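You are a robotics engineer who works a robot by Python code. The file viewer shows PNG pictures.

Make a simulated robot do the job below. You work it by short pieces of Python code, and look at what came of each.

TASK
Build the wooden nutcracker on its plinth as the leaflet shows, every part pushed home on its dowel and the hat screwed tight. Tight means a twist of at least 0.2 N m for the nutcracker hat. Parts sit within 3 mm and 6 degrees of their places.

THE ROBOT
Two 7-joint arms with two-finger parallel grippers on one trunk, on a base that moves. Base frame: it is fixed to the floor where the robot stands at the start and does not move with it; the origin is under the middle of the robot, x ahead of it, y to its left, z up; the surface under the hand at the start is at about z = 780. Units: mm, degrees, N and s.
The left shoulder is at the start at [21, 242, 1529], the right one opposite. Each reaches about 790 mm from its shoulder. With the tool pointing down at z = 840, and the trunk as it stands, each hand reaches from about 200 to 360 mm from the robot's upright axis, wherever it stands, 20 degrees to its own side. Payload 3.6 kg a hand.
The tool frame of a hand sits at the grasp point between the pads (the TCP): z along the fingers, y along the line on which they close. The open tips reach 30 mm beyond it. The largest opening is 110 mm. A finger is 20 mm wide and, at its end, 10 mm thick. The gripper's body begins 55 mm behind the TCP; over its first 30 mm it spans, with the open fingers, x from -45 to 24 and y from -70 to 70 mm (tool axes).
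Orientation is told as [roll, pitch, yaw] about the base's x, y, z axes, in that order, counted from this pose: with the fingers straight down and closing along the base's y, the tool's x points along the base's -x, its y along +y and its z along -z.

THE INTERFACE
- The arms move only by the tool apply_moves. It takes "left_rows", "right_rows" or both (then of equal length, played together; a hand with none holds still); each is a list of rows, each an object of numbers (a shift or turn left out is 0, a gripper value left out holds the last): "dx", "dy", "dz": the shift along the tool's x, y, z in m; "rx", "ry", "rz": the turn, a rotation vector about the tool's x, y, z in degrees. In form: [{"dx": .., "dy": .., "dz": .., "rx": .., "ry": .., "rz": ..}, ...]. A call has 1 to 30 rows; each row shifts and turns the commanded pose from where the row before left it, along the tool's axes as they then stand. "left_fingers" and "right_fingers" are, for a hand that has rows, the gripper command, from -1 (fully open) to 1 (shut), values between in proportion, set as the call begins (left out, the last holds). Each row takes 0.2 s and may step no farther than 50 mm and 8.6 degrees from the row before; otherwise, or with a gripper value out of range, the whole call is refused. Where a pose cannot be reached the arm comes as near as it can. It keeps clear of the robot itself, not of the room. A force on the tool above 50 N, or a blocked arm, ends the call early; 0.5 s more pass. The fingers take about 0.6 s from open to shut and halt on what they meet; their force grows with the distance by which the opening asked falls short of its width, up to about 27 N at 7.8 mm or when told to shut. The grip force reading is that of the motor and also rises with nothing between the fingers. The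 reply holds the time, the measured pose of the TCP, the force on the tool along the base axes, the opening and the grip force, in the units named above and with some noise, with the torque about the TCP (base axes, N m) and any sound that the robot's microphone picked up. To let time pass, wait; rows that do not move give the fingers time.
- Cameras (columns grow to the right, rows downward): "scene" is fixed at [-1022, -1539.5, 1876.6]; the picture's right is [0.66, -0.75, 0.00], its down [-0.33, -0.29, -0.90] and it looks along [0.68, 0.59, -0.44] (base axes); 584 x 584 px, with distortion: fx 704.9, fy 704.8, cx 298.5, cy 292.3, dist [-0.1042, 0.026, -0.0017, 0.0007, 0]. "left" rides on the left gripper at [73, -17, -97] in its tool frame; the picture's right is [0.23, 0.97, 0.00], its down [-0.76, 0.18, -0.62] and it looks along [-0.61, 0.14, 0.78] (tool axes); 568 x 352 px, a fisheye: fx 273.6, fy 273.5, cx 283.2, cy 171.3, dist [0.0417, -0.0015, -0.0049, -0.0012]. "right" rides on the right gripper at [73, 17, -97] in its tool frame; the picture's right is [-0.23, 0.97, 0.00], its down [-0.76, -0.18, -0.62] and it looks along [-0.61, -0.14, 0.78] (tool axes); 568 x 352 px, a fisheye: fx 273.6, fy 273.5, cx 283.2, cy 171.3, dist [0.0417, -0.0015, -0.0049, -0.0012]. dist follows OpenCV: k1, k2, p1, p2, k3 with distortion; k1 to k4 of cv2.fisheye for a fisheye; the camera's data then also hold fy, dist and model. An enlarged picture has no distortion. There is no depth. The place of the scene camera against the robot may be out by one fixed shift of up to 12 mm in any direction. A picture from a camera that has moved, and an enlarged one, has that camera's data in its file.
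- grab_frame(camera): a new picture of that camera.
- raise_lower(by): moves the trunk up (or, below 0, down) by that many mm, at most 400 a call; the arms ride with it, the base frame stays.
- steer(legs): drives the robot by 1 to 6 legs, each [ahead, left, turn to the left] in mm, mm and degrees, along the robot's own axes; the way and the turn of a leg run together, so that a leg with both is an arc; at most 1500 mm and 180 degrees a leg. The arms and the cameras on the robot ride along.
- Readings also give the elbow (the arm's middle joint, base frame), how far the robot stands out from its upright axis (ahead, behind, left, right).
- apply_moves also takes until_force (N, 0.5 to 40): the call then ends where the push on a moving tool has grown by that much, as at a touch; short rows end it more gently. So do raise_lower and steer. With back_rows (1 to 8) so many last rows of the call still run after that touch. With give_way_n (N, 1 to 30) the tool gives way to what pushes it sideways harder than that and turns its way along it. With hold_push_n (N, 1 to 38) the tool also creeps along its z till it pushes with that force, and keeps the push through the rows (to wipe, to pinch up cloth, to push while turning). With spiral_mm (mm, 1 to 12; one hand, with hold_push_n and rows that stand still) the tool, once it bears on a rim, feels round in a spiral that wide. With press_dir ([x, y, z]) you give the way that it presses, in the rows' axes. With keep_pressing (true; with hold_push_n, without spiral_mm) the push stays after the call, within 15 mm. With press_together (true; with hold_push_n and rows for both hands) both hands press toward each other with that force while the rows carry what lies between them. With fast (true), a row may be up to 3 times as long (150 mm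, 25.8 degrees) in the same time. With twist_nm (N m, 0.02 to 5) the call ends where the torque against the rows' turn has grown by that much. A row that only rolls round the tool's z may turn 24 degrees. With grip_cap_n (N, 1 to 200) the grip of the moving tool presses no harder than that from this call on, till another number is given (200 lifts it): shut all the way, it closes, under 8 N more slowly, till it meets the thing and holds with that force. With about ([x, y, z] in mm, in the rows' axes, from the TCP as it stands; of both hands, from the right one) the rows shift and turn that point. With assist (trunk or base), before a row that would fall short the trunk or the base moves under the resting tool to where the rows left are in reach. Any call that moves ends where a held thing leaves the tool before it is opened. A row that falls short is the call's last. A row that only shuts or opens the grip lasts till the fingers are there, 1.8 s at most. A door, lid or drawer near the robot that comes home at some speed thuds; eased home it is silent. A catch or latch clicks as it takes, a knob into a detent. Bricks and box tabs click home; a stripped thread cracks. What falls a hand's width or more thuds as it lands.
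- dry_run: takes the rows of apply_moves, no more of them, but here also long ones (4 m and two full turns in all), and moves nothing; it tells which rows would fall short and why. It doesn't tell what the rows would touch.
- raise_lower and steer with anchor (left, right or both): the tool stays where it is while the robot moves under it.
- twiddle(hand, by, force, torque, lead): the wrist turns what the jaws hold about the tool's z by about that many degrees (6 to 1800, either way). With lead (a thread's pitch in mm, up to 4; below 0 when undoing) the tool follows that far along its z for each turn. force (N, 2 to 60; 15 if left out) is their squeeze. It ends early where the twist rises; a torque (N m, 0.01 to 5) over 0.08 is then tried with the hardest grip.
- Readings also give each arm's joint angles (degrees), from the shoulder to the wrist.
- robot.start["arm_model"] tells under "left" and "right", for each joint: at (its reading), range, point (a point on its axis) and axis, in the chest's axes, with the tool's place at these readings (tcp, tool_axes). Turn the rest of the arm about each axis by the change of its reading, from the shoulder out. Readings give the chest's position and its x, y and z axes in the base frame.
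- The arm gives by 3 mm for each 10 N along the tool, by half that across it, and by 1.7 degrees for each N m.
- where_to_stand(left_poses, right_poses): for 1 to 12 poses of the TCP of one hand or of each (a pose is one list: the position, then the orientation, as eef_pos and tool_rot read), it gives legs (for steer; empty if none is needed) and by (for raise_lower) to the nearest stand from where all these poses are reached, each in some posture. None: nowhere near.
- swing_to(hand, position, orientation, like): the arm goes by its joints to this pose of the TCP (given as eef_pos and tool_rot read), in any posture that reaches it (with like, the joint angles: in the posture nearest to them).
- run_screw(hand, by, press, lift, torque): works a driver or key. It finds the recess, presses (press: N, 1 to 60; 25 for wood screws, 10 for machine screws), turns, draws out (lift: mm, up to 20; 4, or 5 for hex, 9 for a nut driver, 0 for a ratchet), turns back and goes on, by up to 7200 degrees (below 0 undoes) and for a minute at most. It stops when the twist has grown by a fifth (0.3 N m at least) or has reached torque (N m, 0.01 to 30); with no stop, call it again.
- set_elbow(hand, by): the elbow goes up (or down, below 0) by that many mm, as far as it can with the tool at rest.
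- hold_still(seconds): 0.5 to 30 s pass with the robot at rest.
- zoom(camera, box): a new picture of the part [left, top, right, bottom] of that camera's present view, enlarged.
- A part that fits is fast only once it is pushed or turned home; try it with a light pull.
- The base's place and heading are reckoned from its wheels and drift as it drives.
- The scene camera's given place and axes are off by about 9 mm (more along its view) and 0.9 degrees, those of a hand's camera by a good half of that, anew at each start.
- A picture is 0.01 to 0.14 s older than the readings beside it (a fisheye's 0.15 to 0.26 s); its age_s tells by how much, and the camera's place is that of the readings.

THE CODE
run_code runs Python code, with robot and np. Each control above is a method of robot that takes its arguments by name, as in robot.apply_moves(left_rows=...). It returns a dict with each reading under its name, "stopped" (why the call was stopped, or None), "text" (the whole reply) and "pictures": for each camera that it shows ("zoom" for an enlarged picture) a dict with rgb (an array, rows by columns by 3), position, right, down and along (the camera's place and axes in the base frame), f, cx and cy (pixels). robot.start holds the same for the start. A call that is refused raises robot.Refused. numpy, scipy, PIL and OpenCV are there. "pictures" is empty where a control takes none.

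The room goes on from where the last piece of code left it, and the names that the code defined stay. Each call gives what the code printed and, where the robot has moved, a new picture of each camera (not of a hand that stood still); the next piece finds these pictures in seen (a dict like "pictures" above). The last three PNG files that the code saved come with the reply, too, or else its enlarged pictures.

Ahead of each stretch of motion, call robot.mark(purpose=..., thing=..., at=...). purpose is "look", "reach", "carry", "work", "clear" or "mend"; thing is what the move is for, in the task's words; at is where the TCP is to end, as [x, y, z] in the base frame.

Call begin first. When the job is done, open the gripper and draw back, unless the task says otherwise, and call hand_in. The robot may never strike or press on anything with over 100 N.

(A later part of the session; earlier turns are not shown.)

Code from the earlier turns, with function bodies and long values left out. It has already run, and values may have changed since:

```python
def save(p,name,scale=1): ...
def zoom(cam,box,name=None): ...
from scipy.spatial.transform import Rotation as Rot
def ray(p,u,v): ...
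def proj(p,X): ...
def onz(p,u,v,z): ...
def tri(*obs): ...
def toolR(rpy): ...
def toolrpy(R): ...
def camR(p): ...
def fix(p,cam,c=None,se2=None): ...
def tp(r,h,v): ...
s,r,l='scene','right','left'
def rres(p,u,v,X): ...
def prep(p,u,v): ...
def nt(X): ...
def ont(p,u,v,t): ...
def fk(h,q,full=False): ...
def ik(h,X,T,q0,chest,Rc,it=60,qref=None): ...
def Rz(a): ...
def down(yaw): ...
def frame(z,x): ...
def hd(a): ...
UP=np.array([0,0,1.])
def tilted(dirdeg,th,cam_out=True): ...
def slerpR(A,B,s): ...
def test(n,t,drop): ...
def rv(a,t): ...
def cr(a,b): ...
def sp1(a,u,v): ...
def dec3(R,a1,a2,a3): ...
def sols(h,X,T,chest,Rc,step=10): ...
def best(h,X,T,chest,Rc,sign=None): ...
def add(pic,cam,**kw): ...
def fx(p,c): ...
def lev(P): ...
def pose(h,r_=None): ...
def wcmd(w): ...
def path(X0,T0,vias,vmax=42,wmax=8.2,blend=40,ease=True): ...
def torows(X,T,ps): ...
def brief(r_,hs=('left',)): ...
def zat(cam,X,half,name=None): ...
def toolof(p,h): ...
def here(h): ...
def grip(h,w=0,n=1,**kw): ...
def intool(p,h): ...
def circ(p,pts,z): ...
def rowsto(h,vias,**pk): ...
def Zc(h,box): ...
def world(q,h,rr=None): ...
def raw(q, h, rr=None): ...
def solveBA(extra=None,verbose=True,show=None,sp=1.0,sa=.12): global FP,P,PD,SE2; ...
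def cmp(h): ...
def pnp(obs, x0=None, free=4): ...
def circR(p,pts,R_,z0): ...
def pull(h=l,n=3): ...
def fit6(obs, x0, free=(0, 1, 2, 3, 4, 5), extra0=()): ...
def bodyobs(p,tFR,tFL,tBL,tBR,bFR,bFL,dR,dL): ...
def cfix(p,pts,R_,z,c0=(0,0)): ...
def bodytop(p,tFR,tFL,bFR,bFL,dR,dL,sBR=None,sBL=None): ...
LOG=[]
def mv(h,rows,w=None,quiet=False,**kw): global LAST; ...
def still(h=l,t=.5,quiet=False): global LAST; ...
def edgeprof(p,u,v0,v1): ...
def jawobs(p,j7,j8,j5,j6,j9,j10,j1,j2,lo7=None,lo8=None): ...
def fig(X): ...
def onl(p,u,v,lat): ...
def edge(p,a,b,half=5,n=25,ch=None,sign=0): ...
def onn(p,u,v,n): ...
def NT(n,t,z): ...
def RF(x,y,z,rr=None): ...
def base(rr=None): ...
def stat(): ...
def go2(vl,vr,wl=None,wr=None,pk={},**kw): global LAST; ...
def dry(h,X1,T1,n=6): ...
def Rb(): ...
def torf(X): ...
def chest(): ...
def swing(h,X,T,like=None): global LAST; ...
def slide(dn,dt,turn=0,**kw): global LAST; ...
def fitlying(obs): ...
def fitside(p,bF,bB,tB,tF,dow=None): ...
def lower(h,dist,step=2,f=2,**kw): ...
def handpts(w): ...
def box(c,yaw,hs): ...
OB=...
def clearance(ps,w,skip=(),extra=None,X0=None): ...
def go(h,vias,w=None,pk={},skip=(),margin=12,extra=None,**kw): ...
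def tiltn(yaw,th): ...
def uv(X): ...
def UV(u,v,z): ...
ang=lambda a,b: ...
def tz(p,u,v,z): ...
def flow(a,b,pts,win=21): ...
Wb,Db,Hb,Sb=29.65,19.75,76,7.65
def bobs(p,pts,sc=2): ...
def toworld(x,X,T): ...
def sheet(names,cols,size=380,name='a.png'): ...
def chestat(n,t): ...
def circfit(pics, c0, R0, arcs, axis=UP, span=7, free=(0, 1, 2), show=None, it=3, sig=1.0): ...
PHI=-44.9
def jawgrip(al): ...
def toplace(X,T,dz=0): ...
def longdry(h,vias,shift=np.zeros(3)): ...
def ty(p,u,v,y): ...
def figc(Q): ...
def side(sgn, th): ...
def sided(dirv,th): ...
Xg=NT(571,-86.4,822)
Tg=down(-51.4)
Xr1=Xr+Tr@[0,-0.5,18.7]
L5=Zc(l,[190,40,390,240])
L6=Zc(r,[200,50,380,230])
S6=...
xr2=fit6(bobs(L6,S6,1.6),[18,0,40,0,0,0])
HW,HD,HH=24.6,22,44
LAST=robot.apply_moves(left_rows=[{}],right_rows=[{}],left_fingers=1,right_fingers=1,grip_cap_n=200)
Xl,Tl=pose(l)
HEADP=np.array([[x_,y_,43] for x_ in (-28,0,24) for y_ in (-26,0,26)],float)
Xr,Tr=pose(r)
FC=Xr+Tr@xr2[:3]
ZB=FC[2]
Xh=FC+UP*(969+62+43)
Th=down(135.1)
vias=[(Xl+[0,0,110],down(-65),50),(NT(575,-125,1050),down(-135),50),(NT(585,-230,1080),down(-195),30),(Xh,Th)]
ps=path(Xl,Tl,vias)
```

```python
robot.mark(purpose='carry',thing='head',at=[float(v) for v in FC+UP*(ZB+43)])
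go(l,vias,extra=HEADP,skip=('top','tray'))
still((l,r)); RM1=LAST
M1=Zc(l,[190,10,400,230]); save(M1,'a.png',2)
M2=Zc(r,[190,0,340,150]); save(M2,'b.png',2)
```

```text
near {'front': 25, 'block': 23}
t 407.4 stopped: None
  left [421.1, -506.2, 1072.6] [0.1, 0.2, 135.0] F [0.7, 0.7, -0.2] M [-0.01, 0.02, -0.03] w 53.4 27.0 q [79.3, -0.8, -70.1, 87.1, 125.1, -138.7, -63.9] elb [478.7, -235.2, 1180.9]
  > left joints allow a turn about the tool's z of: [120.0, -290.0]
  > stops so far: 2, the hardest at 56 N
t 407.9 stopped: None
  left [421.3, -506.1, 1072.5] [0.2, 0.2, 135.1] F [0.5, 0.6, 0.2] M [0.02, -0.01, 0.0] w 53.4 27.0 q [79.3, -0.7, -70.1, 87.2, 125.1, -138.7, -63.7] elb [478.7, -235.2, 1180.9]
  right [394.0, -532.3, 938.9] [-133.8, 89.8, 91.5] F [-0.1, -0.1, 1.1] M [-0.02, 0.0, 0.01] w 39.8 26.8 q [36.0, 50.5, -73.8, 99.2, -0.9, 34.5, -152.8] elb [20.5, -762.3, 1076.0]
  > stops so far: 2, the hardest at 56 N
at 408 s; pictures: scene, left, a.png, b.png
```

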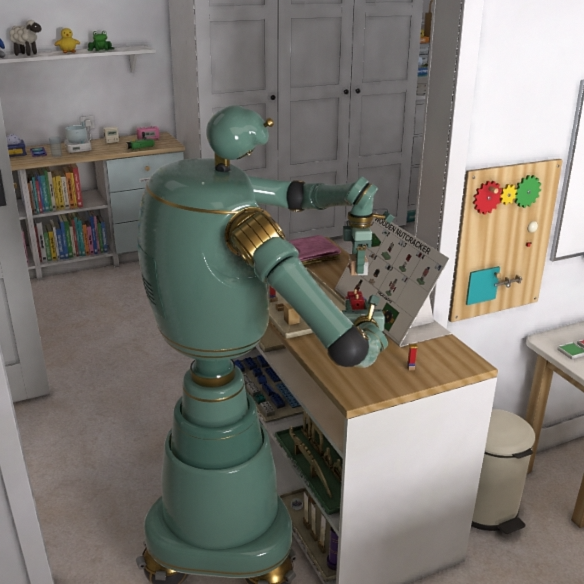

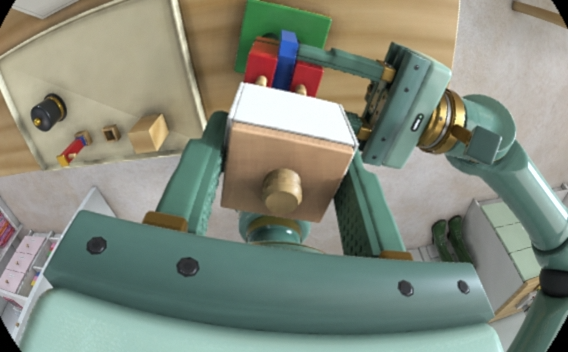

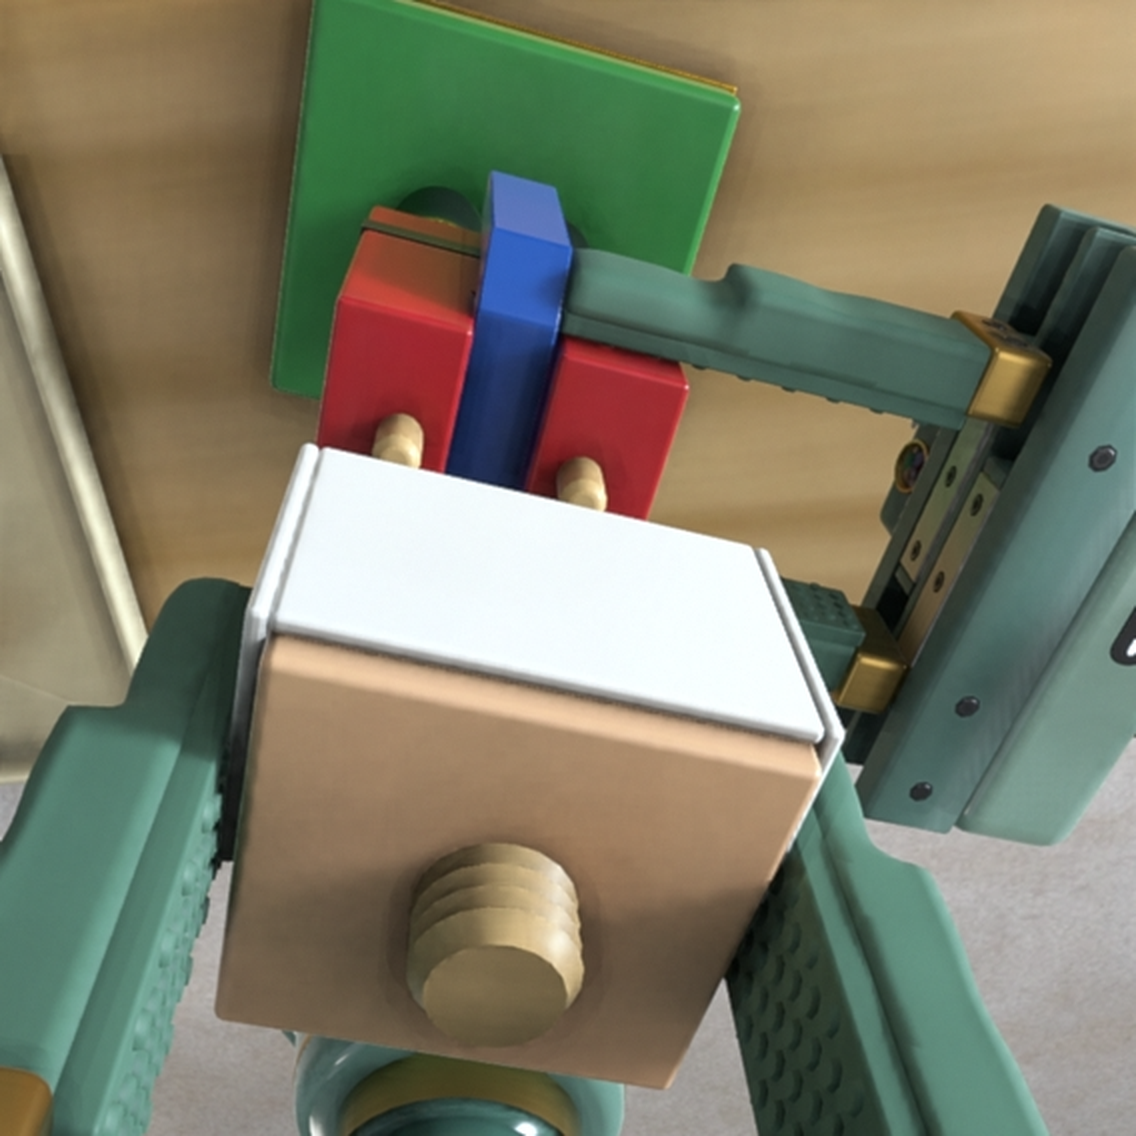

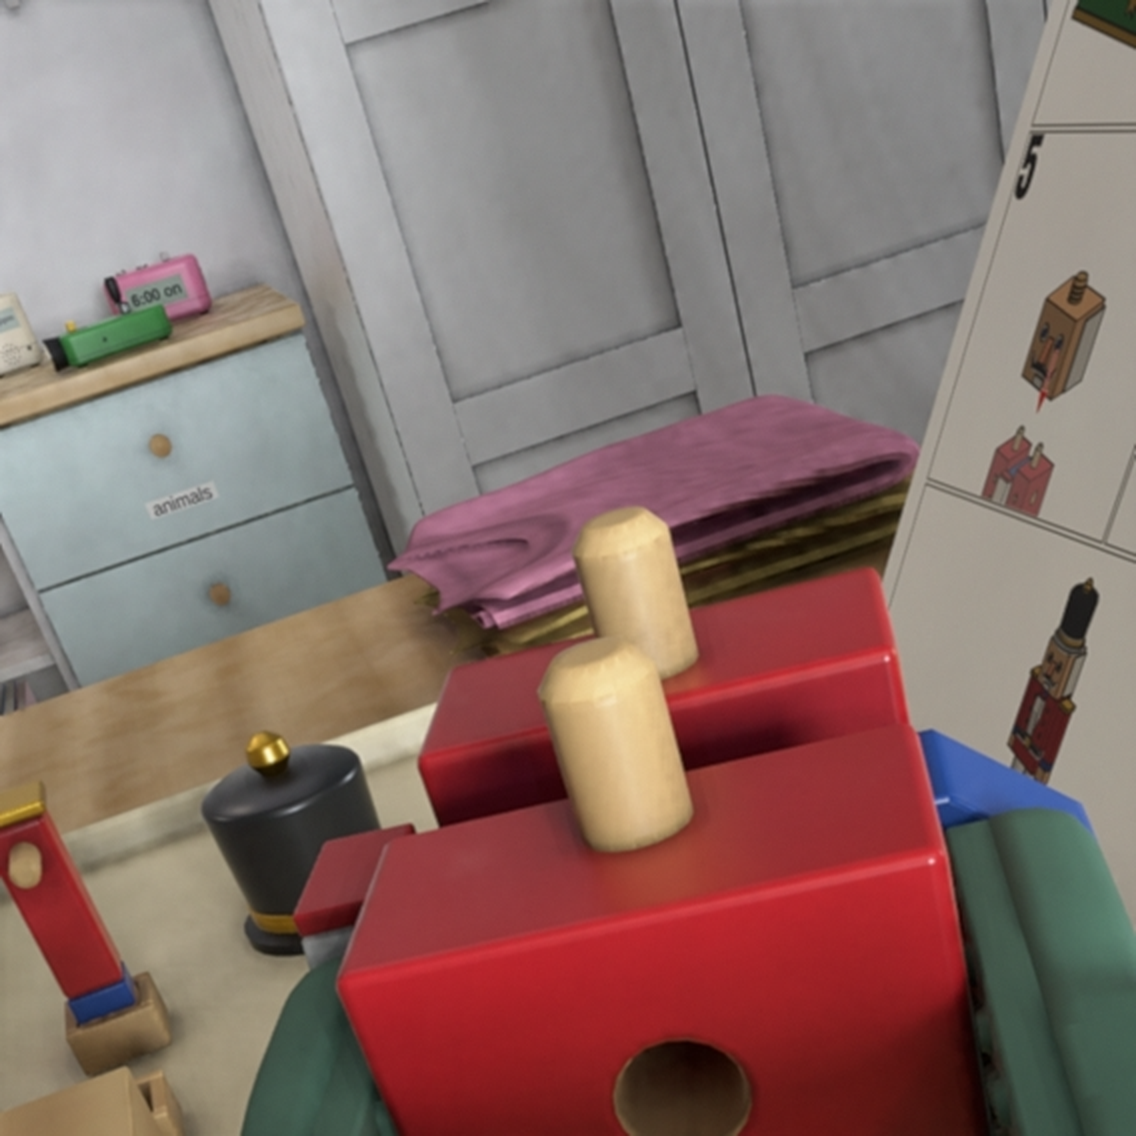

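```python
for u,v,y in ((247,614,-26.7),(845,733,26.7),(302,445,-26.7),(769,548,26.7)): print(ty(M1,u/2,v/2,y).round(1))
def pair(p,a,b,w):
    best_=min(np.arange(-30,200,.05),key=lambda z:abs(np.linalg.norm(tz(p,*a,z)-tz(p,*b,z))-w)); A,B=tz(p,*a,best_),tz(p,*b,best_); return ((A+B)/2).round(2),round(np.degrees(np.arctan2(-(B-A)[0],(B-A)[1])),2)
print('hair top',pair(M1,(123.5,307),(422.5,366.5),53.1),'hair bottom',pair(M1,(151,222.5),(384.5,274),53.1))
xh=fit6(bobs(M1,[((269,664),(HD,-HW,0)),((819,774),(HD,HW,0)),((669,1089),(-HD,HW,0)),((215,1015),(-HD,-HW,0)),((497,994),(0,0,-13))]),[0,0,-4,0,0,0],free=(0,1,2,5))
xbm=fit6(bobs(M1,[((337,294),(Db,-Wb,0)),((474,321),(Db,-7.9,0)),((565,337),(Db,7.9,0)),((689,365),(Db,Wb,0)),((372,207),(Db,-Wb,76)),((738,97),(49,54,153)),((272,386),(-49,-54,153))]),[0,0,116,0,0,0],free=(0,1,2,5))
xbm2=fit6(bobs(M1,[((337,294),(Db,-Wb,0)),((474,321),(Db,-7.9,0)),((565,337),(Db,7.9,0)),((689,365),(Db,Wb,0))]),[0,0,116.3,0,0,0],free=(0,1,5))
print(pose(l)[1].T@-UP, figc(pose(l)[0]))
```

```text
[ 22.6 -26.7   0.2]
[22.7 26.7  0.8]
[ 23.8 -26.7  36.4]
[23.  26.7 39.5]
hair top (array([22.84, -0.15,  0.15]), np.float64(-0.48)) hair bottom (array([23.26, -0.28, 38.25]), np.float64(-0.45))
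pose [-2.19  0.3  -1.51  0.    0.    0.14] extra [] res [0.5 0.3 0.5 0.6 0.5]
pose [ -1.66  -0.26 120.15   0.     0.    -1.01] extra [] res [0.2 0.8 1.2 1.3 1.4 0.9 1. ]
pose [  0.04   0.08 116.3    0.     0.    -2.49] extra [] res [0.3 0.7 0.3 0.8]
[-0. -0.  1.] [   0.86   -1.04 1072.5 ]
at 408 s; pictures: none, as the robot has not moved
```

```python
M3=Zc(l,[238,25,333,105]); save(M3,'a.png',2)
```

```text
at 408 s; pictures: a.png
```

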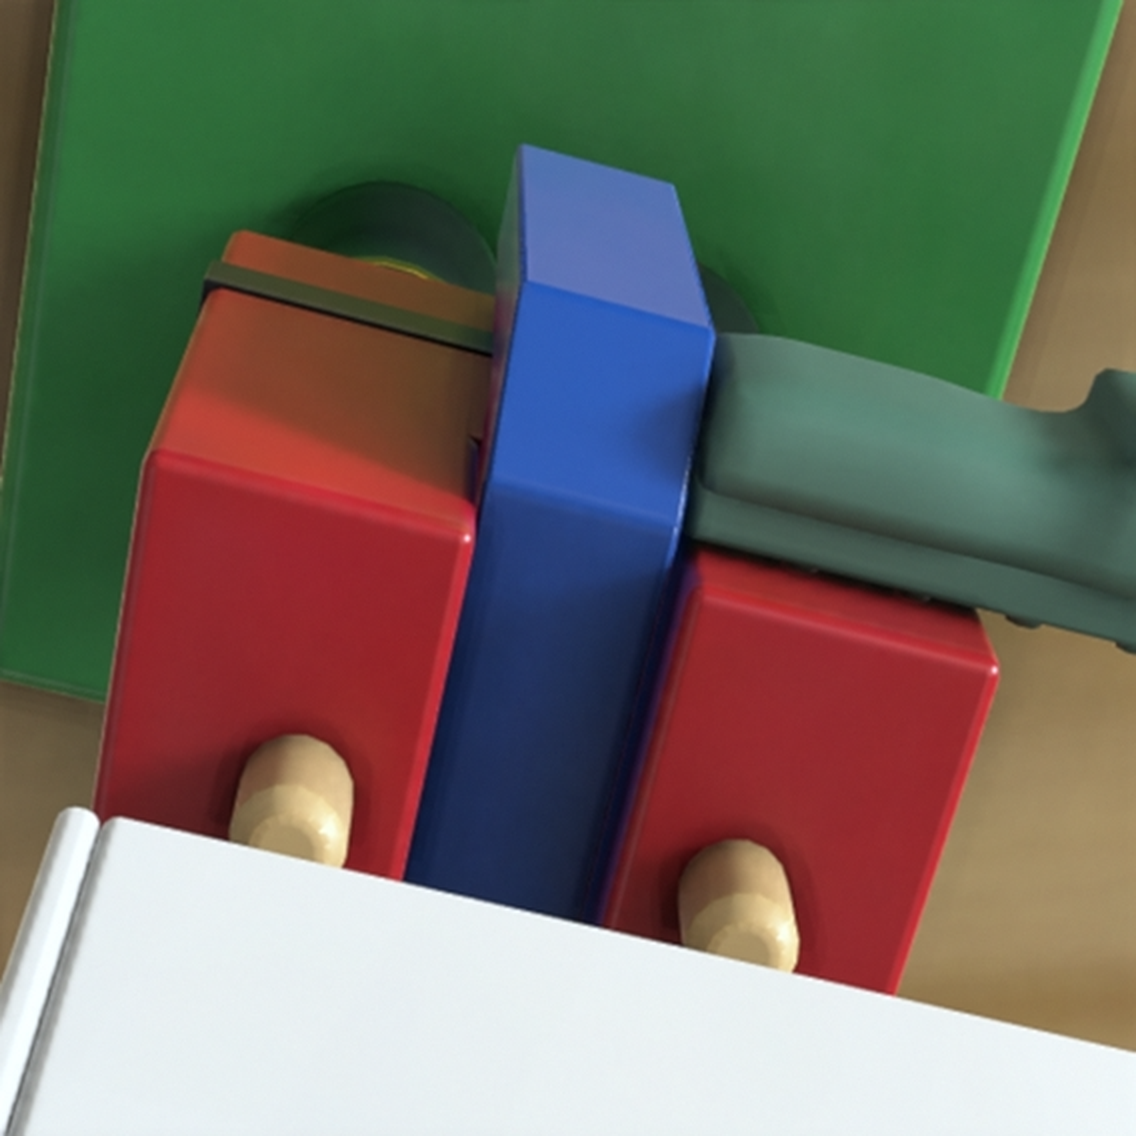

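```python
xbm=fit6(bobs(M3,[((147,453),(Db,-Wb,0)),((476,531),(Db,-7.9,0)),((693,588),(Db,7.9,0)),((1000,664),(Db,Wb,0))]),[0,0,116.3,0,0,0],free=(0,1,2,5))
for z in (115,116.3,118):
    print(z,[tz(M3,u/2,v/2,z)[:2].round(2).tolist() for u,v in [(147,453),(476,531),(693,588),(1000,664),(95,810),(895,992),(403,880),(608,925)]],[tz(M3,u/2,v/2,z-12)[:2].round(2).tolist() for u,v in [(284,851),(741,961)]])
print('hair bottom edge',[tz(M3,u/2,v/2,38.25)[:2].round(2).tolist() for u,v in [(125,818),(600,925),(1130,1049)]])
```

```text
pose [ -2.29  -0.24 118.12   0.     0.     0.06] extra [] res [0.2 0.4 0.2 0. ]
115 [[18.24, -29.83], [18.45, -7.89], [18.24, 7.07], [18.24, 28.74], [-5.85, -29.84], [-5.77, 28.87], [-5.81, -7.79], [-5.67, 7.23]] [[-1.11, -16.49], [-1.48, 15.25]]
116.3 [[17.9, -29.91], [18.1, -7.83], [17.9, 7.22], [17.89, 29.03], [-6.34, -29.91], [-6.26, 29.16], [-6.31, -7.73], [-6.17, 7.39]] [[-1.61, -16.48], [-1.98, 15.47]]
118 [[17.45, -30.01], [17.65, -7.75], [17.45, 7.43], [17.44, 29.41], [-6.99, -30.01], [-6.91, 29.55], [-6.96, -7.65], [-6.82, 7.59]] [[-2.26, -16.47], [-2.63, 15.76]]
hair bottom edge [[23.42, -23.98], [23.5, -2.36], [23.37, 23.09]]
at 408 s; pictures: none, as the robot has not moved
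```

```python
X,T=pose(l); X1=X+T@[-1.0,-0.1,0]-[0,0,61]; T1=down(135.0)
go(l,[(X1,T1)],pk=dict(vmax=18),skip=('figure',))
still((l,r)); RM4=LAST; print(X1)
M4=Zc(l,[220,25,360,165]); save(M4,'a.png',2)
M5=Zc(r,[200,0,340,140]); save(M5,'b.png',2)
```

```text
near {'rhand': -2}
Traceback (most recent call last):
  File "code205", line 2, in <module>
    go(l,[(X1,T1)],pk=dict(vmax=18),skip=('figure',))
    ~~^^^^^^^^^^^^^^^^^^^^^^^^^^^^^^^^^^^^^^^^^^^^^^^
  File "code121", line 37, in go
    if min(cl.values())<margin: raise RuntimeError('too near')
                                ^^^^^^^^^^^^^^^^^^^^^^^^^^^^^^
RuntimeError: too near
at 408 s; pictures: none, as the robot has not moved
```

```python
Xr,Tr=pose(r)
OB['rhand']=(Xr+Tr@[-5,0,-125],Tr,np.array([50,72,70.])); OB['rfing']=(Xr+Tr@[0,0,-12],Tr,np.array([11,38,43.]))
go(l,[(X1,T1)],pk=dict(vmax=18),skip=('figure',))
still((l,r)); RM4=LAST; print(X1)
M4=Zc(l,[220,25,360,165]); save(M4,'a.png',2)
M5=Zc(r,[200,0,340,140]); save(M5,'b.png',2)
```

```text
near {'rfing': 32}
t 409.4 stopped: None
  left [419.8, -505.7, 1012.0] [0.1, -0.4, 135.4] F [0.3, -0.4, -0.1] M [-0.02, -0.01, -0.01] w 53.4 26.8 q [70.0, -0.8, -70.1, 86.1, 113.5, -135.7, -69.6] elb [465.7, -228.0, 1131.9]
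  > left joints allow a turn about the tool's z of: [110.0, -300.0]
  > stops so far: 2, the hardest at 56 N
t 409.9 stopped: None
  left [419.9, -505.5, 1012.1] [0.1, -0.4, 135.4] F [1.0, 0.4, -1.1] M [-0.01, -0.01, 0.0] w 53.4 27.1 q [70.1, -0.8, -70.1, 86.1, 113.6, -135.7, -69.6] elb [465.7, -228.0, 1131.9]
  right [394.0, -532.3, 938.8] [-132.3, 89.7, 92.9] F [-0.1, -0.4, 0.6] M [-0.05, 0.02, 0.0] w 39.8 26.8 q [36.0, 50.5, -73.9, 99.2, -0.9, 34.5, -152.8] elb [20.5, -762.3, 1076.0]
  > stops so far: 2, the hardest at 56 N
[ 420.66 -505.32 1011.5 ]
at 410 s; pictures: scene, left, a.png, b.png
```

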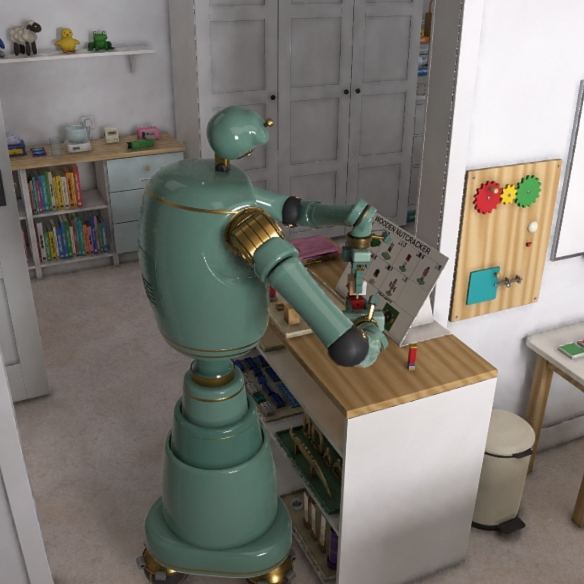

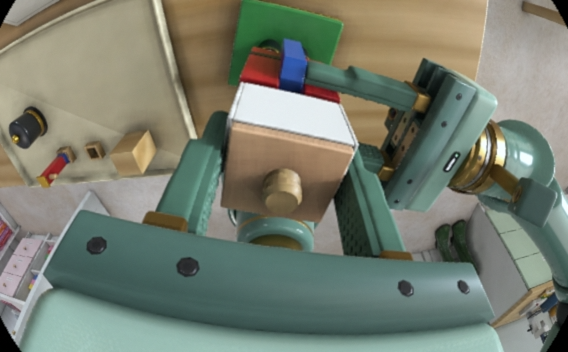

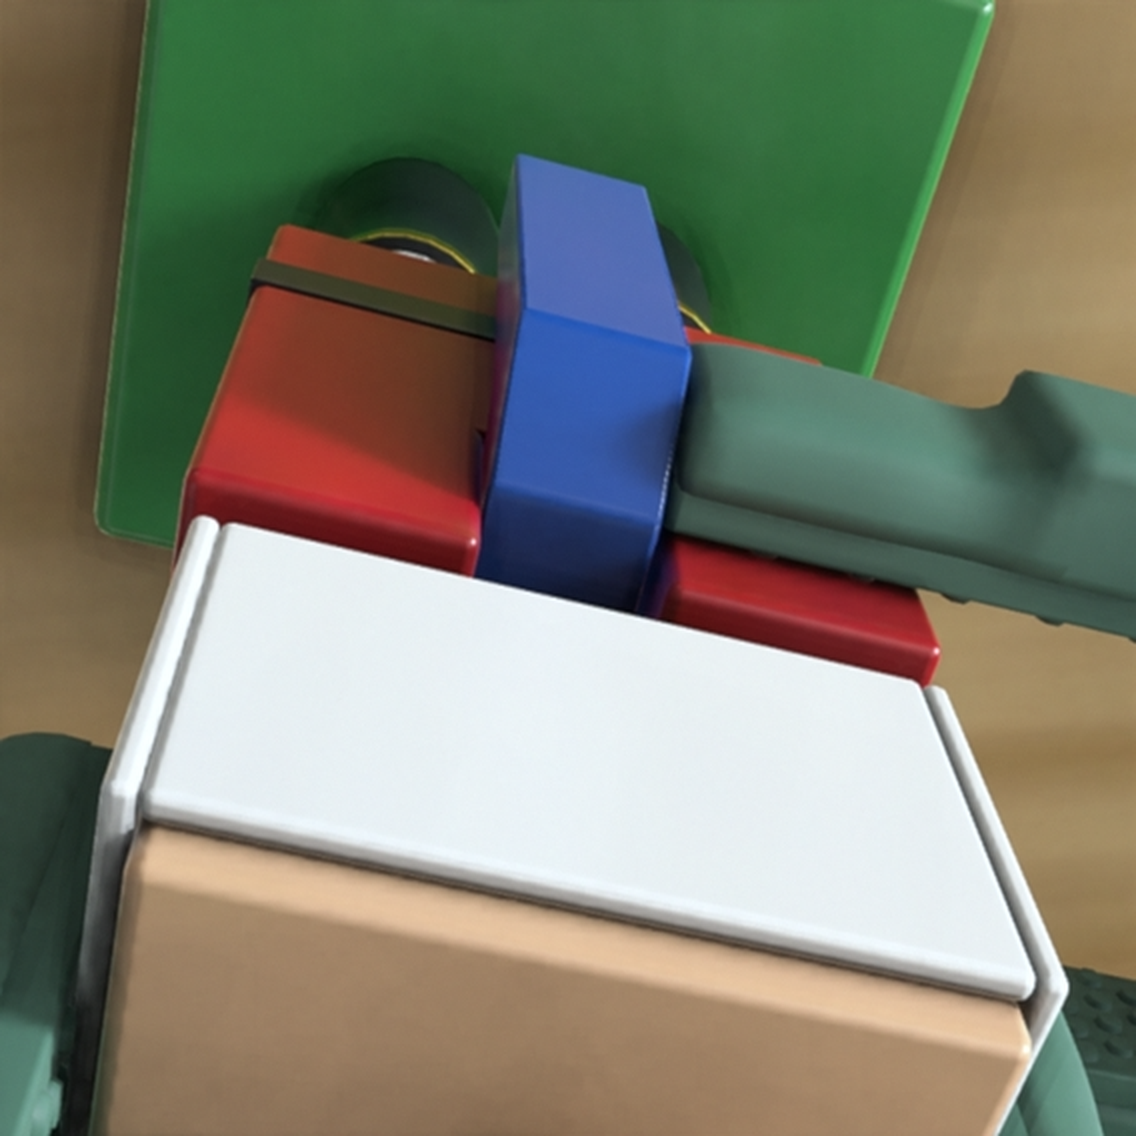

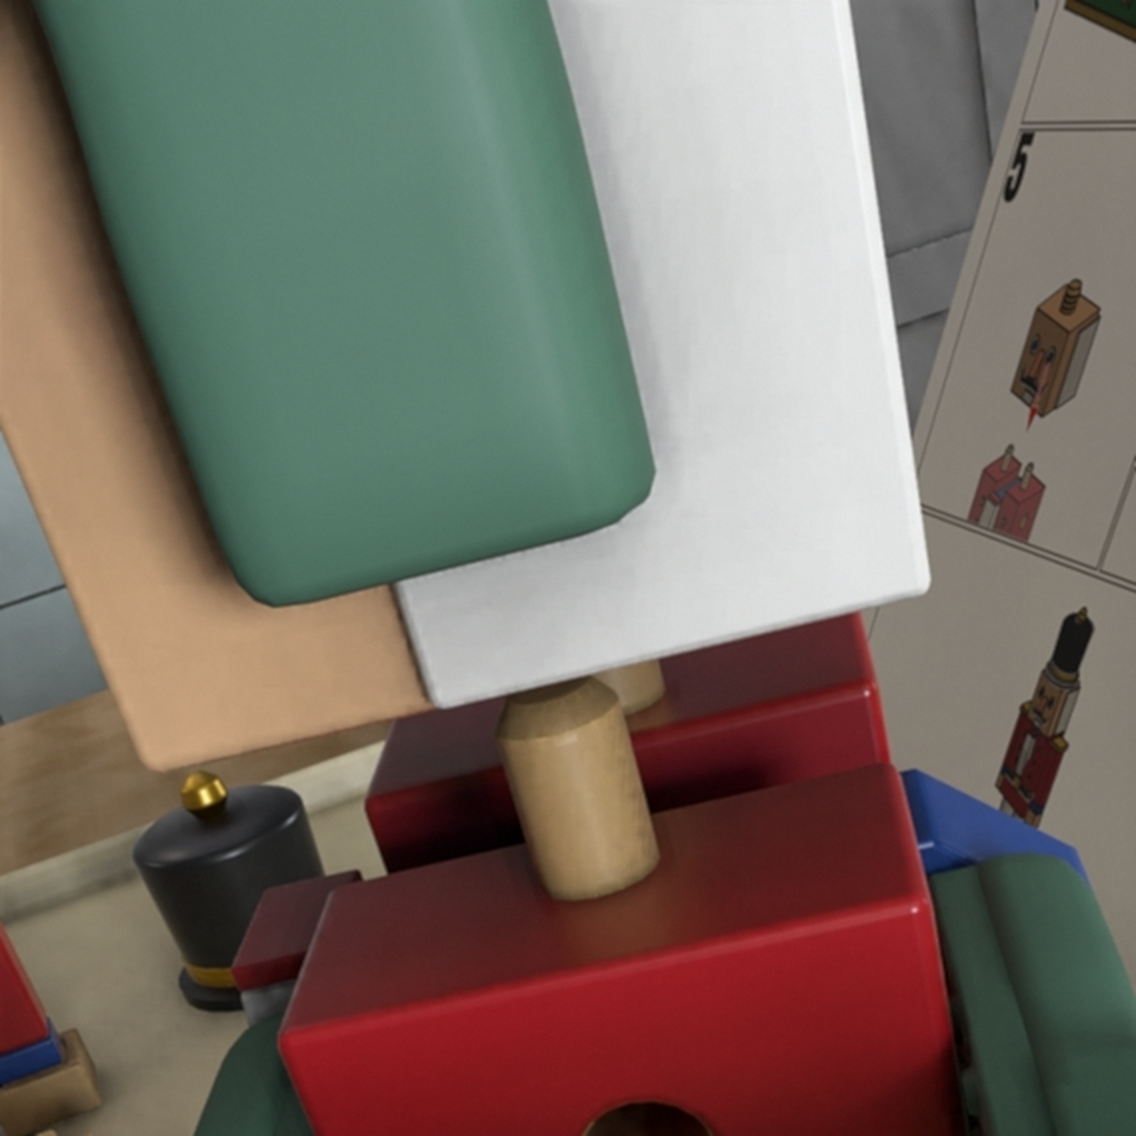

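```python
zc=38.86
print('R head front',tz(M5,146/2,772/2,zc-24.7).round(2),'hair back',tz(M5,932/2,591/2,zc-26.7).round(2),'hair front',tz(M5,436/2,711/2,zc-26.7).round(2))
print('R edges up',tz(M5,0,412/2,zc-24.7).round(2),tz(M5,850/2,0,zc-26.7).round(2))
print('R body',tz(M5,278/2,1042/2,zc-29.7).round(2),tz(M5,929/2,903/2,zc-29.7).round(2),'dowel',tz(M5,497/2,735/2,zc-16).round(2),tz(M5,620/2,706/2,zc-16).round(2))
print('L body',pair(M4,(187/2,472/2),(941/2,649/2),59.3),'hair bottom',pair(M4,(193/2,515/2),(946/2,690/2),53.1),'hair top',pair(M4,(104/2,783/2),(1070/2,985/2),53.1))
```

```text
R head front [ 33.5  -22.97  14.16] hair back [33.77 22.36 12.16] hair front [33.67 -5.24 12.16]
R edges up [ 52.76 -22.73  14.16] [59.77 22.44 12.16]
R body [ 17.69 -19.99   9.16] [17.67 19.53  9.16] dowel [28.15 -4.23 22.86] [28.16  3.58 22.86]
L body (array([19.86,  0.79, 55.  ]), np.float64(0.17)) hair bottom (array([23.29, -0.25, 38.  ]), np.float64(0.22)) hair top (array([23.15, -0.16, -0.05]), np.float64(0.13))
at 410 s; pictures: none, as the robot has not moved
```

```python
X,T=pose(l); X1=X+T@[0.8,1.0,0]
ps=[(X1-[0,0,.5],T)]+[(X1-[0,0,.5+1.8*k],T) for k in range(1,11)]
mv(l,torows(X,T,ps),until_force=4)
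still((l,r))
M6=Zc(r,[200,0,340,140]); save(M6,'b.png',1.5)
```

```text
t 412.8 stopped: stopped in row 11 (left hand): the force on the tool changed by as much as was asked; the commanded pose now lies on the row's line, as far along as the tool got
  left [421.1, -506.2, 997.6] [0.1, -0.3, 135.3] F [0.5, -0.9, 0.9] M [-0.07, -0.05, 0.04] w 53.4 26.5 q [67.9, -1.0, -70.0, 85.4, 110.2, -134.4, -71.6] elb [461.5, -227.3, 1122.2]
  > left joints allow a turn about the tool's z of: [110.0, -300.0]
  > stops so far: 2, the hardest at 56 N
  > stopped in row 11 (left hand): the force on the tool changed by as much as was asked; the commanded pose now lies on the row's line, as far along as the tool got
t 413.3 stopped: None
  left [421.1, -506.2, 997.6] [0.1, -0.3, 135.3] F [1.6, -1.6, 1.0] M [-0.05, -0.05, 0.02] w 53.4 27.2 q [67.9, -1.0, -70.0, 85.4, 110.2, -134.4, -71.6] elb [461.5, -227.3, 1122.2]
  right [394.0, -532.2, 938.8] [-146.8, 89.7, 78.3] F [-0.8, 0.4, -0.5] M [-0.06, -0.01, 0.04] w 39.8 27.2 q [36.0, 50.5, -73.8, 99.2, -1.0, 34.5, -152.9] elb [20.8, -761.9, 1071.9]
  > stops so far: 2, the hardest at 56 N
at 413 s; pictures: scene, right, left, b.png
```

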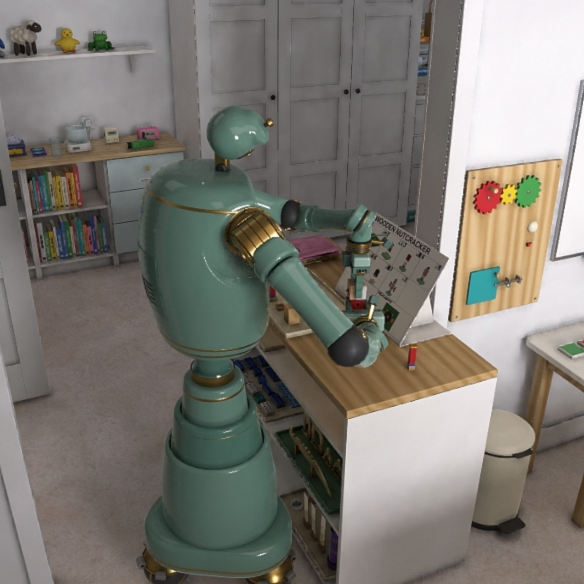

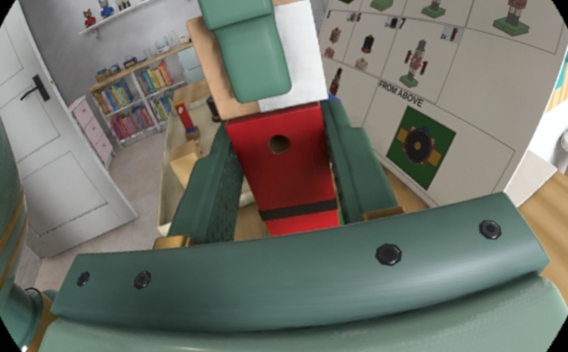

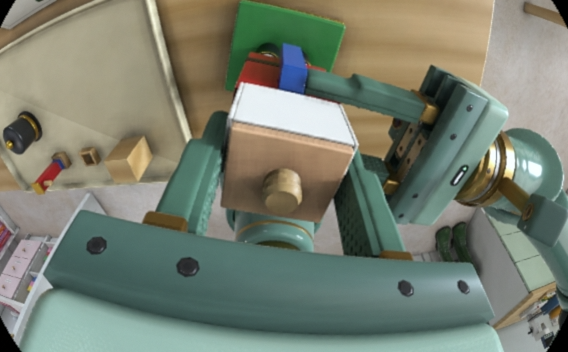

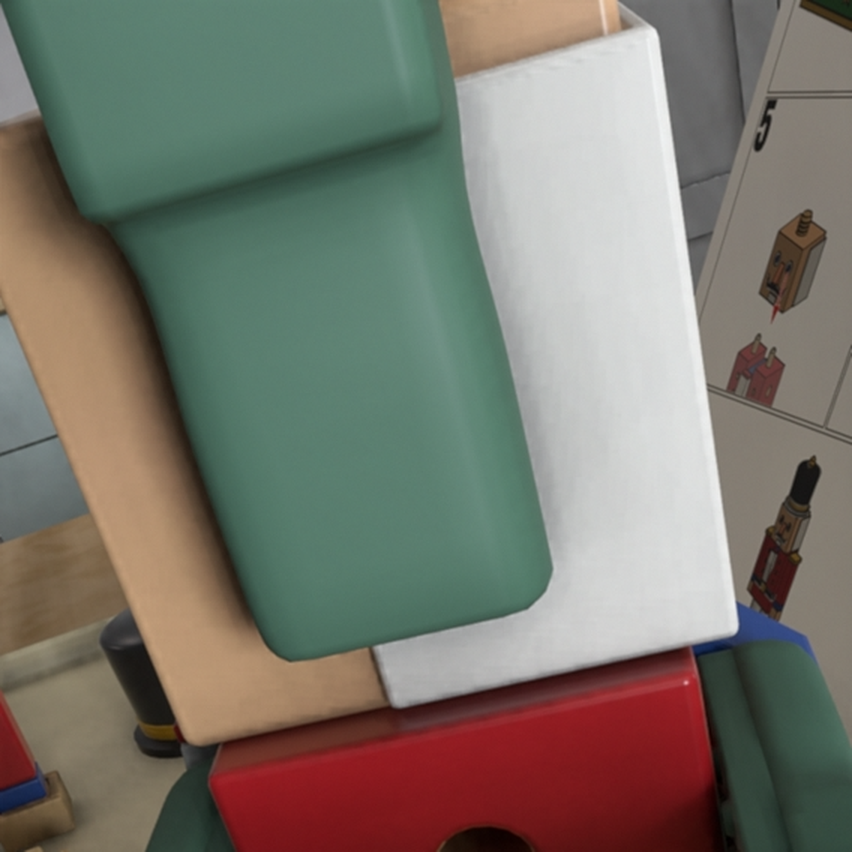

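```python
robot.mark(purpose='work',thing='head',at=[float(v) for v in pose(l)[0]-[0,0,1]])
mv(l,[dict(dz=.002)]*8,until_force=28)
print([x for x in LAST['text'].split('\n') if 'heard' in x]); brief(LAST,(r,))
M7=Zc(r,[200,0,340,140]); save(M7,'b.png',1.5)
print(tz(M6,190/1.5,747/1.5,zc-24.7),tz(M6,738/1.5,637/1.5,zc-26.7),tz(M6,208/1.5,778/1.5,zc-29.7))
```

```text
t 415.6 stopped: None
  left [420.6, -506.8, 988.0] [-0.1, 0.0, 135.0] F [1.0, 3.1, 18.0] M [-0.06, -0.12, 0.05] w 53.4 27.2 q [66.4, -1.3, -69.9, 84.6, 107.5, -133.5, -73.6] elb [454.0, -223.5, 1119.1]
  > left joints allow a turn about the tool's z of: [110.0, -300.0]
  > stops so far: 2, the hardest at 56 N
[]
t 415.6 stopped: None
  right [393.7, -532.5, 938.4] [-140.1, 89.8, 84.8] F [0.7, -2.4, -0.4] M [-0.02, 0.01, -0.11] w 39.8 27.4 q [35.8, 50.4, -73.7, 99.1, -0.8, 34.4, -153.0] elb [20.8, -761.9, 1071.9]
  > left joints allow a turn about the tool's z of: [110.0, -300.0]
  > stops so far: 2, the hardest at 56 N
[ 18.7  -22.15  14.16] [18.81 23.23 12.16] [ 18.   -19.92   9.16]
at 416 s; pictures: scene, right, left, b.png
```

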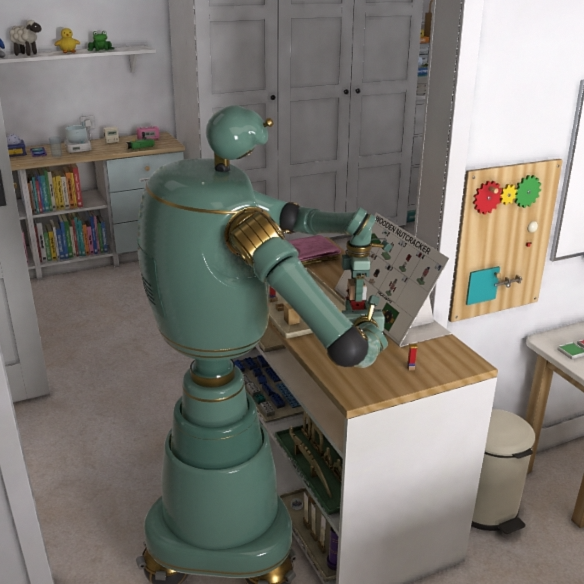

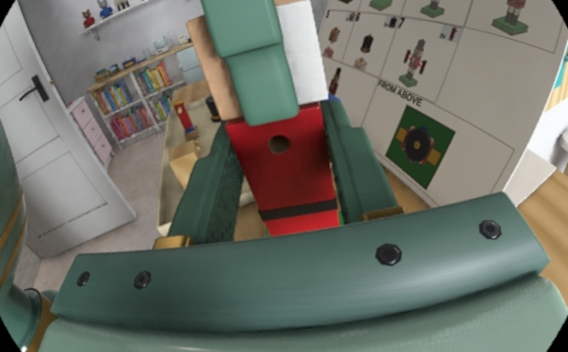

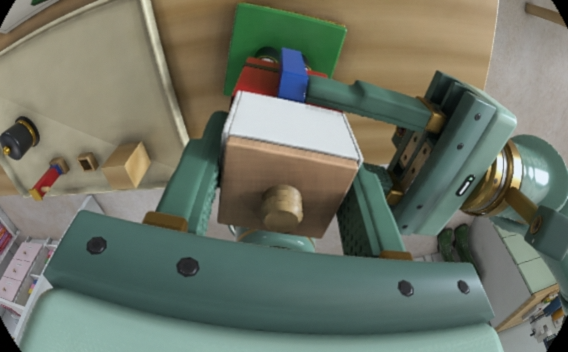

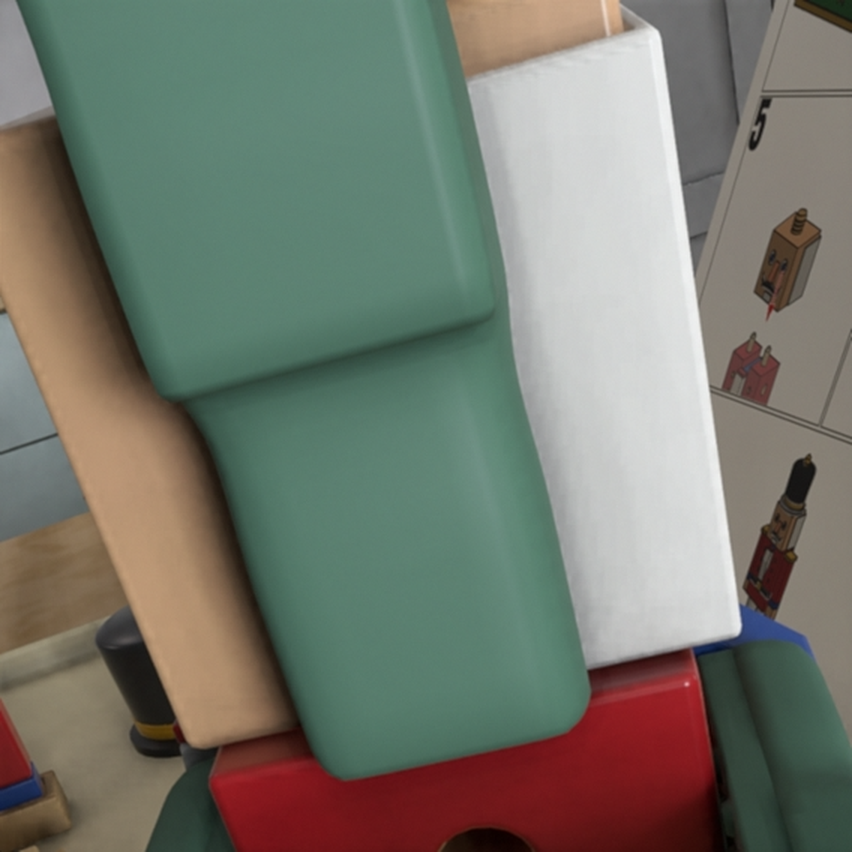

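```python
mv(l,[dict(dz=-.0025)]*2+[dict(dz=-.0012)]*2)
still((l,r))
M8=Zc(r,[200,0,340,140]); save(M8,'b.png',1.5)
```

```text
t 417.4 stopped: None
  left [420.9, -505.5, 988.0] [-0.1, 0.1, 135.1] F [2.8, -3.6, -0.5] M [-0.1, -0.03, 0.04] w 53.4 26.7 q [66.6, -1.0, -70.1, 85.3, 107.8, -133.4, -73.1] elb [456.2, -223.6, 1115.8]
  > left joints allow a turn about the tool's z of: [110.0, -300.0]
  > stops so far: 2, the hardest at 56 N
t 417.9 stopped: None
  left [420.9, -505.5, 987.9] [-0.1, 0.1, 135.1] F [3.1, -3.7, -0.2] M [-0.09, -0.12, 0.04] w 53.4 26.8 q [66.6, -1.0, -70.1, 85.2, 107.8, -133.4, -73.1] elb [456.2, -223.6, 1115.8]
  right [394.0, -532.1, 938.8] [154.7, 89.8, 20.0] F [-2.5, 1.5, 0.4] M [-0.19, -0.06, 0.04] w 39.8 27.6 q [36.1, 50.4, -73.9, 99.2, -1.1, 34.6, -153.0] elb [21.0, -763.1, 1069.7]
  > stops so far: 2, the hardest at 56 N
at 418 s; pictures: scene, right, b.png
```

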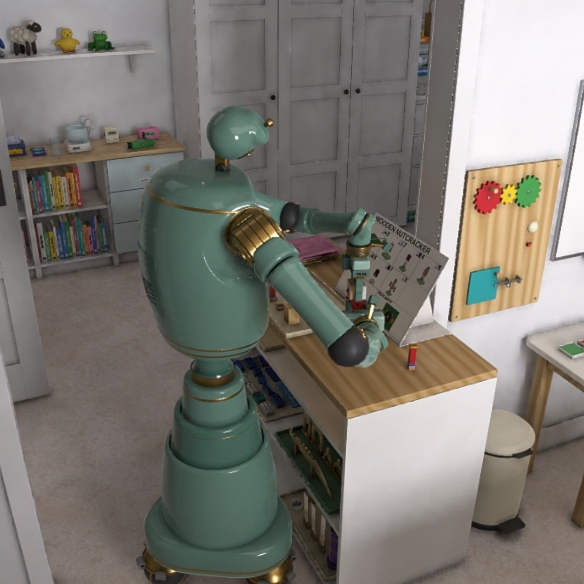

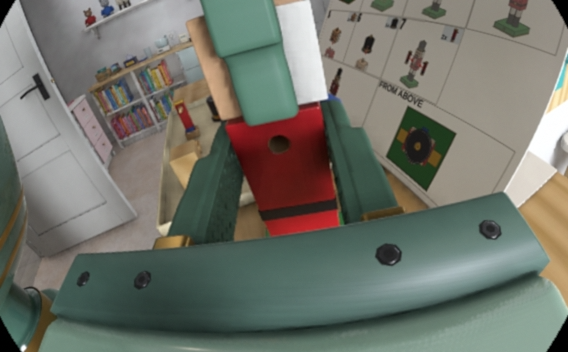

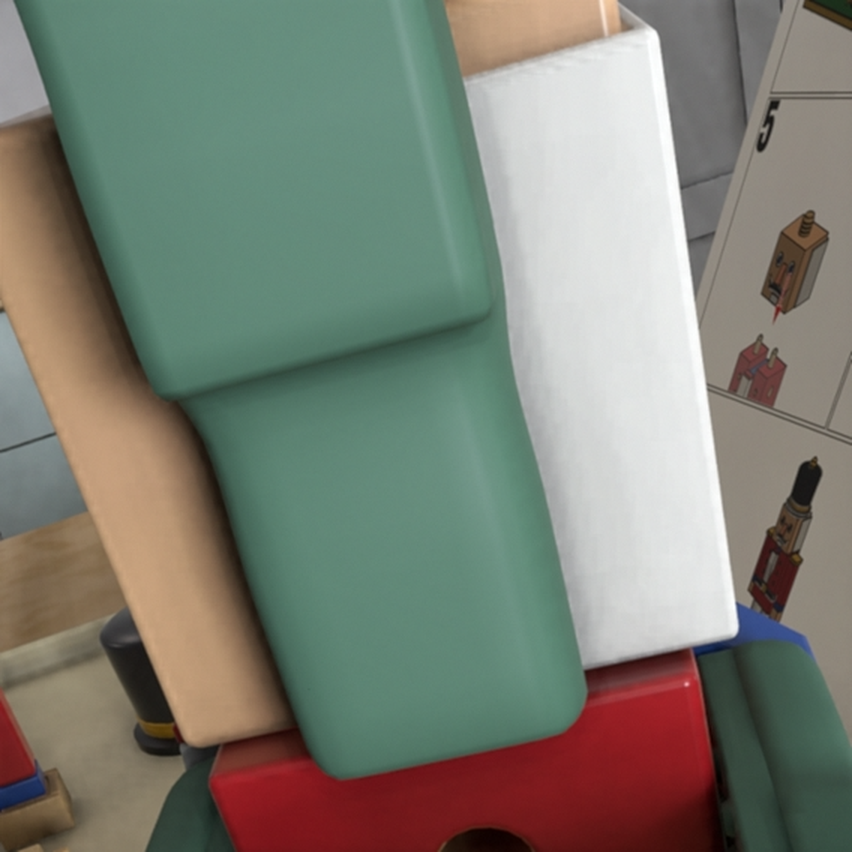

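```python
mv(l,[dict(dx=.0006,dz=-.0008),dict(dz=-.001),dict(dz=-.001)],until_force=7)
still((l,r))
M9=Zc(r,[200,0,340,140]); save(M9,'b.png',1.5)
```

```text
t 418.9 stopped: None
  left [421.5, -505.4, 989.6] [-0.1, 0.1, 135.1] F [3.4, -4.4, -3.1] M [-0.12, -0.08, 0.06] w 53.4 27.0 q [66.9, -0.9, -70.2, 85.4, 108.1, -133.5, -72.9] elb [456.7, -223.5, 1118.2]
  > left joints allow a turn about the tool's z of: [110.0, -300.0]
  > stops so far: 2, the hardest at 56 N
t 419.4 stopped: None
  left [421.5, -505.4, 989.8] [-0.1, 0.1, 135.1] F [2.7, -3.9, -2.2] M [-0.06, -0.06, 0.04] w 53.4 26.8 q [66.9, -0.9, -70.2, 85.4, 108.1, -133.5, -72.9] elb [456.7, -223.5, 1118.2]
  right [394.0, -532.0, 938.8] [144.6, 89.8, 10.0] F [-1.7, 2.9, 1.5] M [-0.22, -0.07, 0.05] w 39.8 27.3 q [36.1, 50.5, -73.9, 99.3, -1.1, 34.5, -153.0] elb [21.0, -763.4, 1075.1]
  > stops so far: 2, the hardest at 56 N
at 419 s; pictures: scene, right, b.png
```

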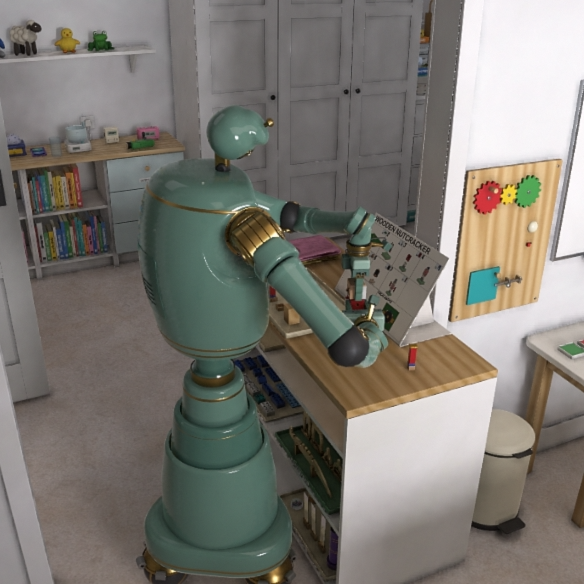

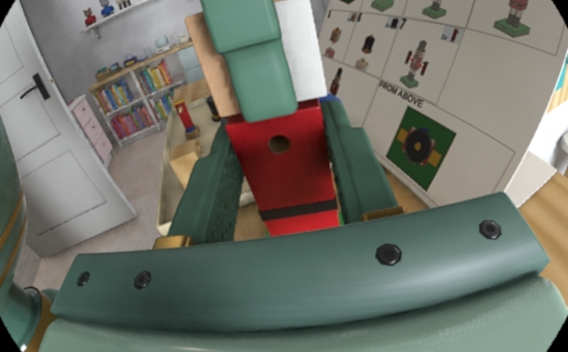

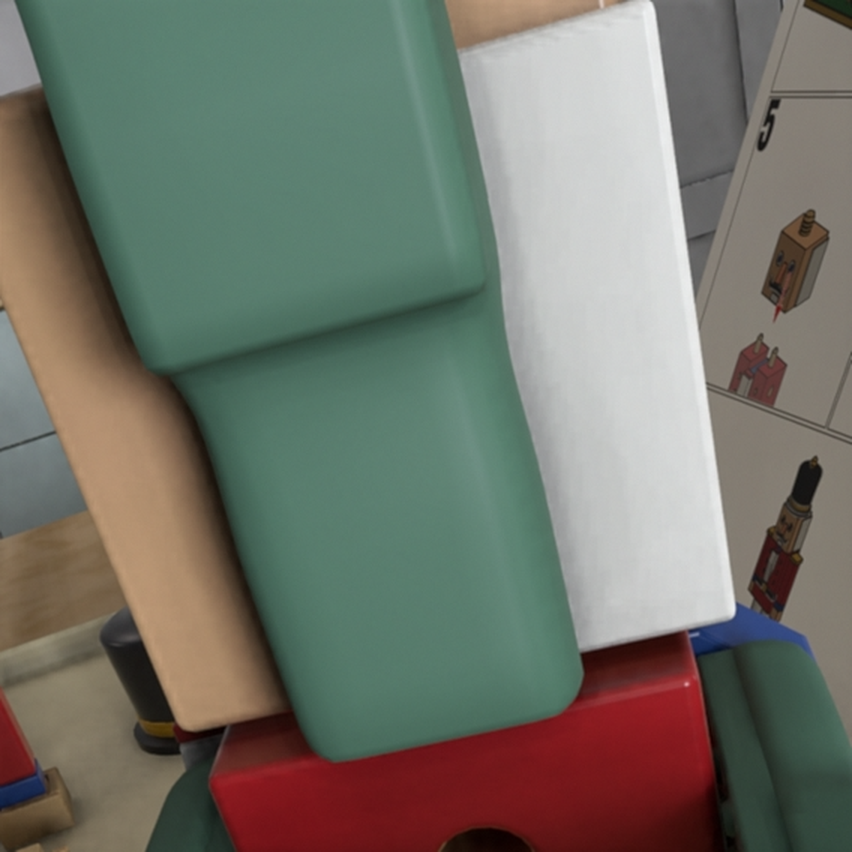

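```python
X,T=pose(l)
robot.mark(purpose='work',thing='head',at=[float(v) for v in FC+UP*1030])
mv(l,[dict(dz=.0012)]*3,until_force=5,quiet=True)
grip(l,63,1,quiet=True)
X,T=pose(l); Xc=X+T@[-1,0,0]; Xc[2]=1036
go(l,[(Xc,T)],pk=dict(vmax=22),skip=('figure','rfing'),quiet=True)
grip(l,22,1,quiet=True)
lower(l,9,step=1.5,f=3)
mv(l,[{}]*7,hold_push_n=38)
print([x for x in LAST['text'].split('\n') if 'heard' in x]); brief(LAST,(r,))
M10=Zc(r,[200,0,340,140]); save(M10,'b.png',1.5)
```

```text
near {'rcam': 38}
t 424.6 stopped: stopped in row 6 (left hand): the force on the tool changed by as much as was asked; the commanded pose now lies on the row's line, as far along as the tool got
  left [420.6, -504.6, 1032.5] [0.0, -0.5, 135.1] F [0.4, -0.6, 2.7] M [-0.02, 0.04, 0.0] w 21.7 0.1 q [74.1, -0.5, -71.6, 86.6, 117.7, -135.0, -68.3] elb [472.1, -227.2, 1155.5]
  > left joints allow a turn about the tool's z of: [120.0, -290.0]
  > stops so far: 2, the hardest at 56 N
  > stopped in row 6 (left hand): the force on the tool changed by as much as was asked; the commanded pose now lies on the row's line, as far along as the tool got
t 426.2 stopped: None
  left [420.1, -504.4, 1032.3] [-0.1, 0.0, 134.9] F [0.6, 6.1, 38.2] M [0.2, 0.02, -0.04] w 21.7 0.2 q [73.9, -0.6, -71.5, 86.5, 117.0, -134.8, -68.8] elb [468.9, -227.6, 1152.5]
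  > left joints allow a turn about the tool's z of: [110.0, -290.0]
  > stops so far: 2, the hardest at 56 N
[]
t 426.2 stopped: None
  right [393.9, -532.5, 938.3] [-161.4, 89.8, 63.6] F [3.2, -3.4, 0.3] M [0.02, -0.02, -0.05] w 39.8 26.3 q [35.9, 50.3, -73.7, 98.8, -0.9, 34.7, -153.0] elb [21.7, -761.6, 1071.6]
  > left joints allow a turn about the tool's z of: [110.0, -290.0]
  > stops so far: 2, the hardest at 56 N
at 426 s; pictures: scene, right, left, b.png
```

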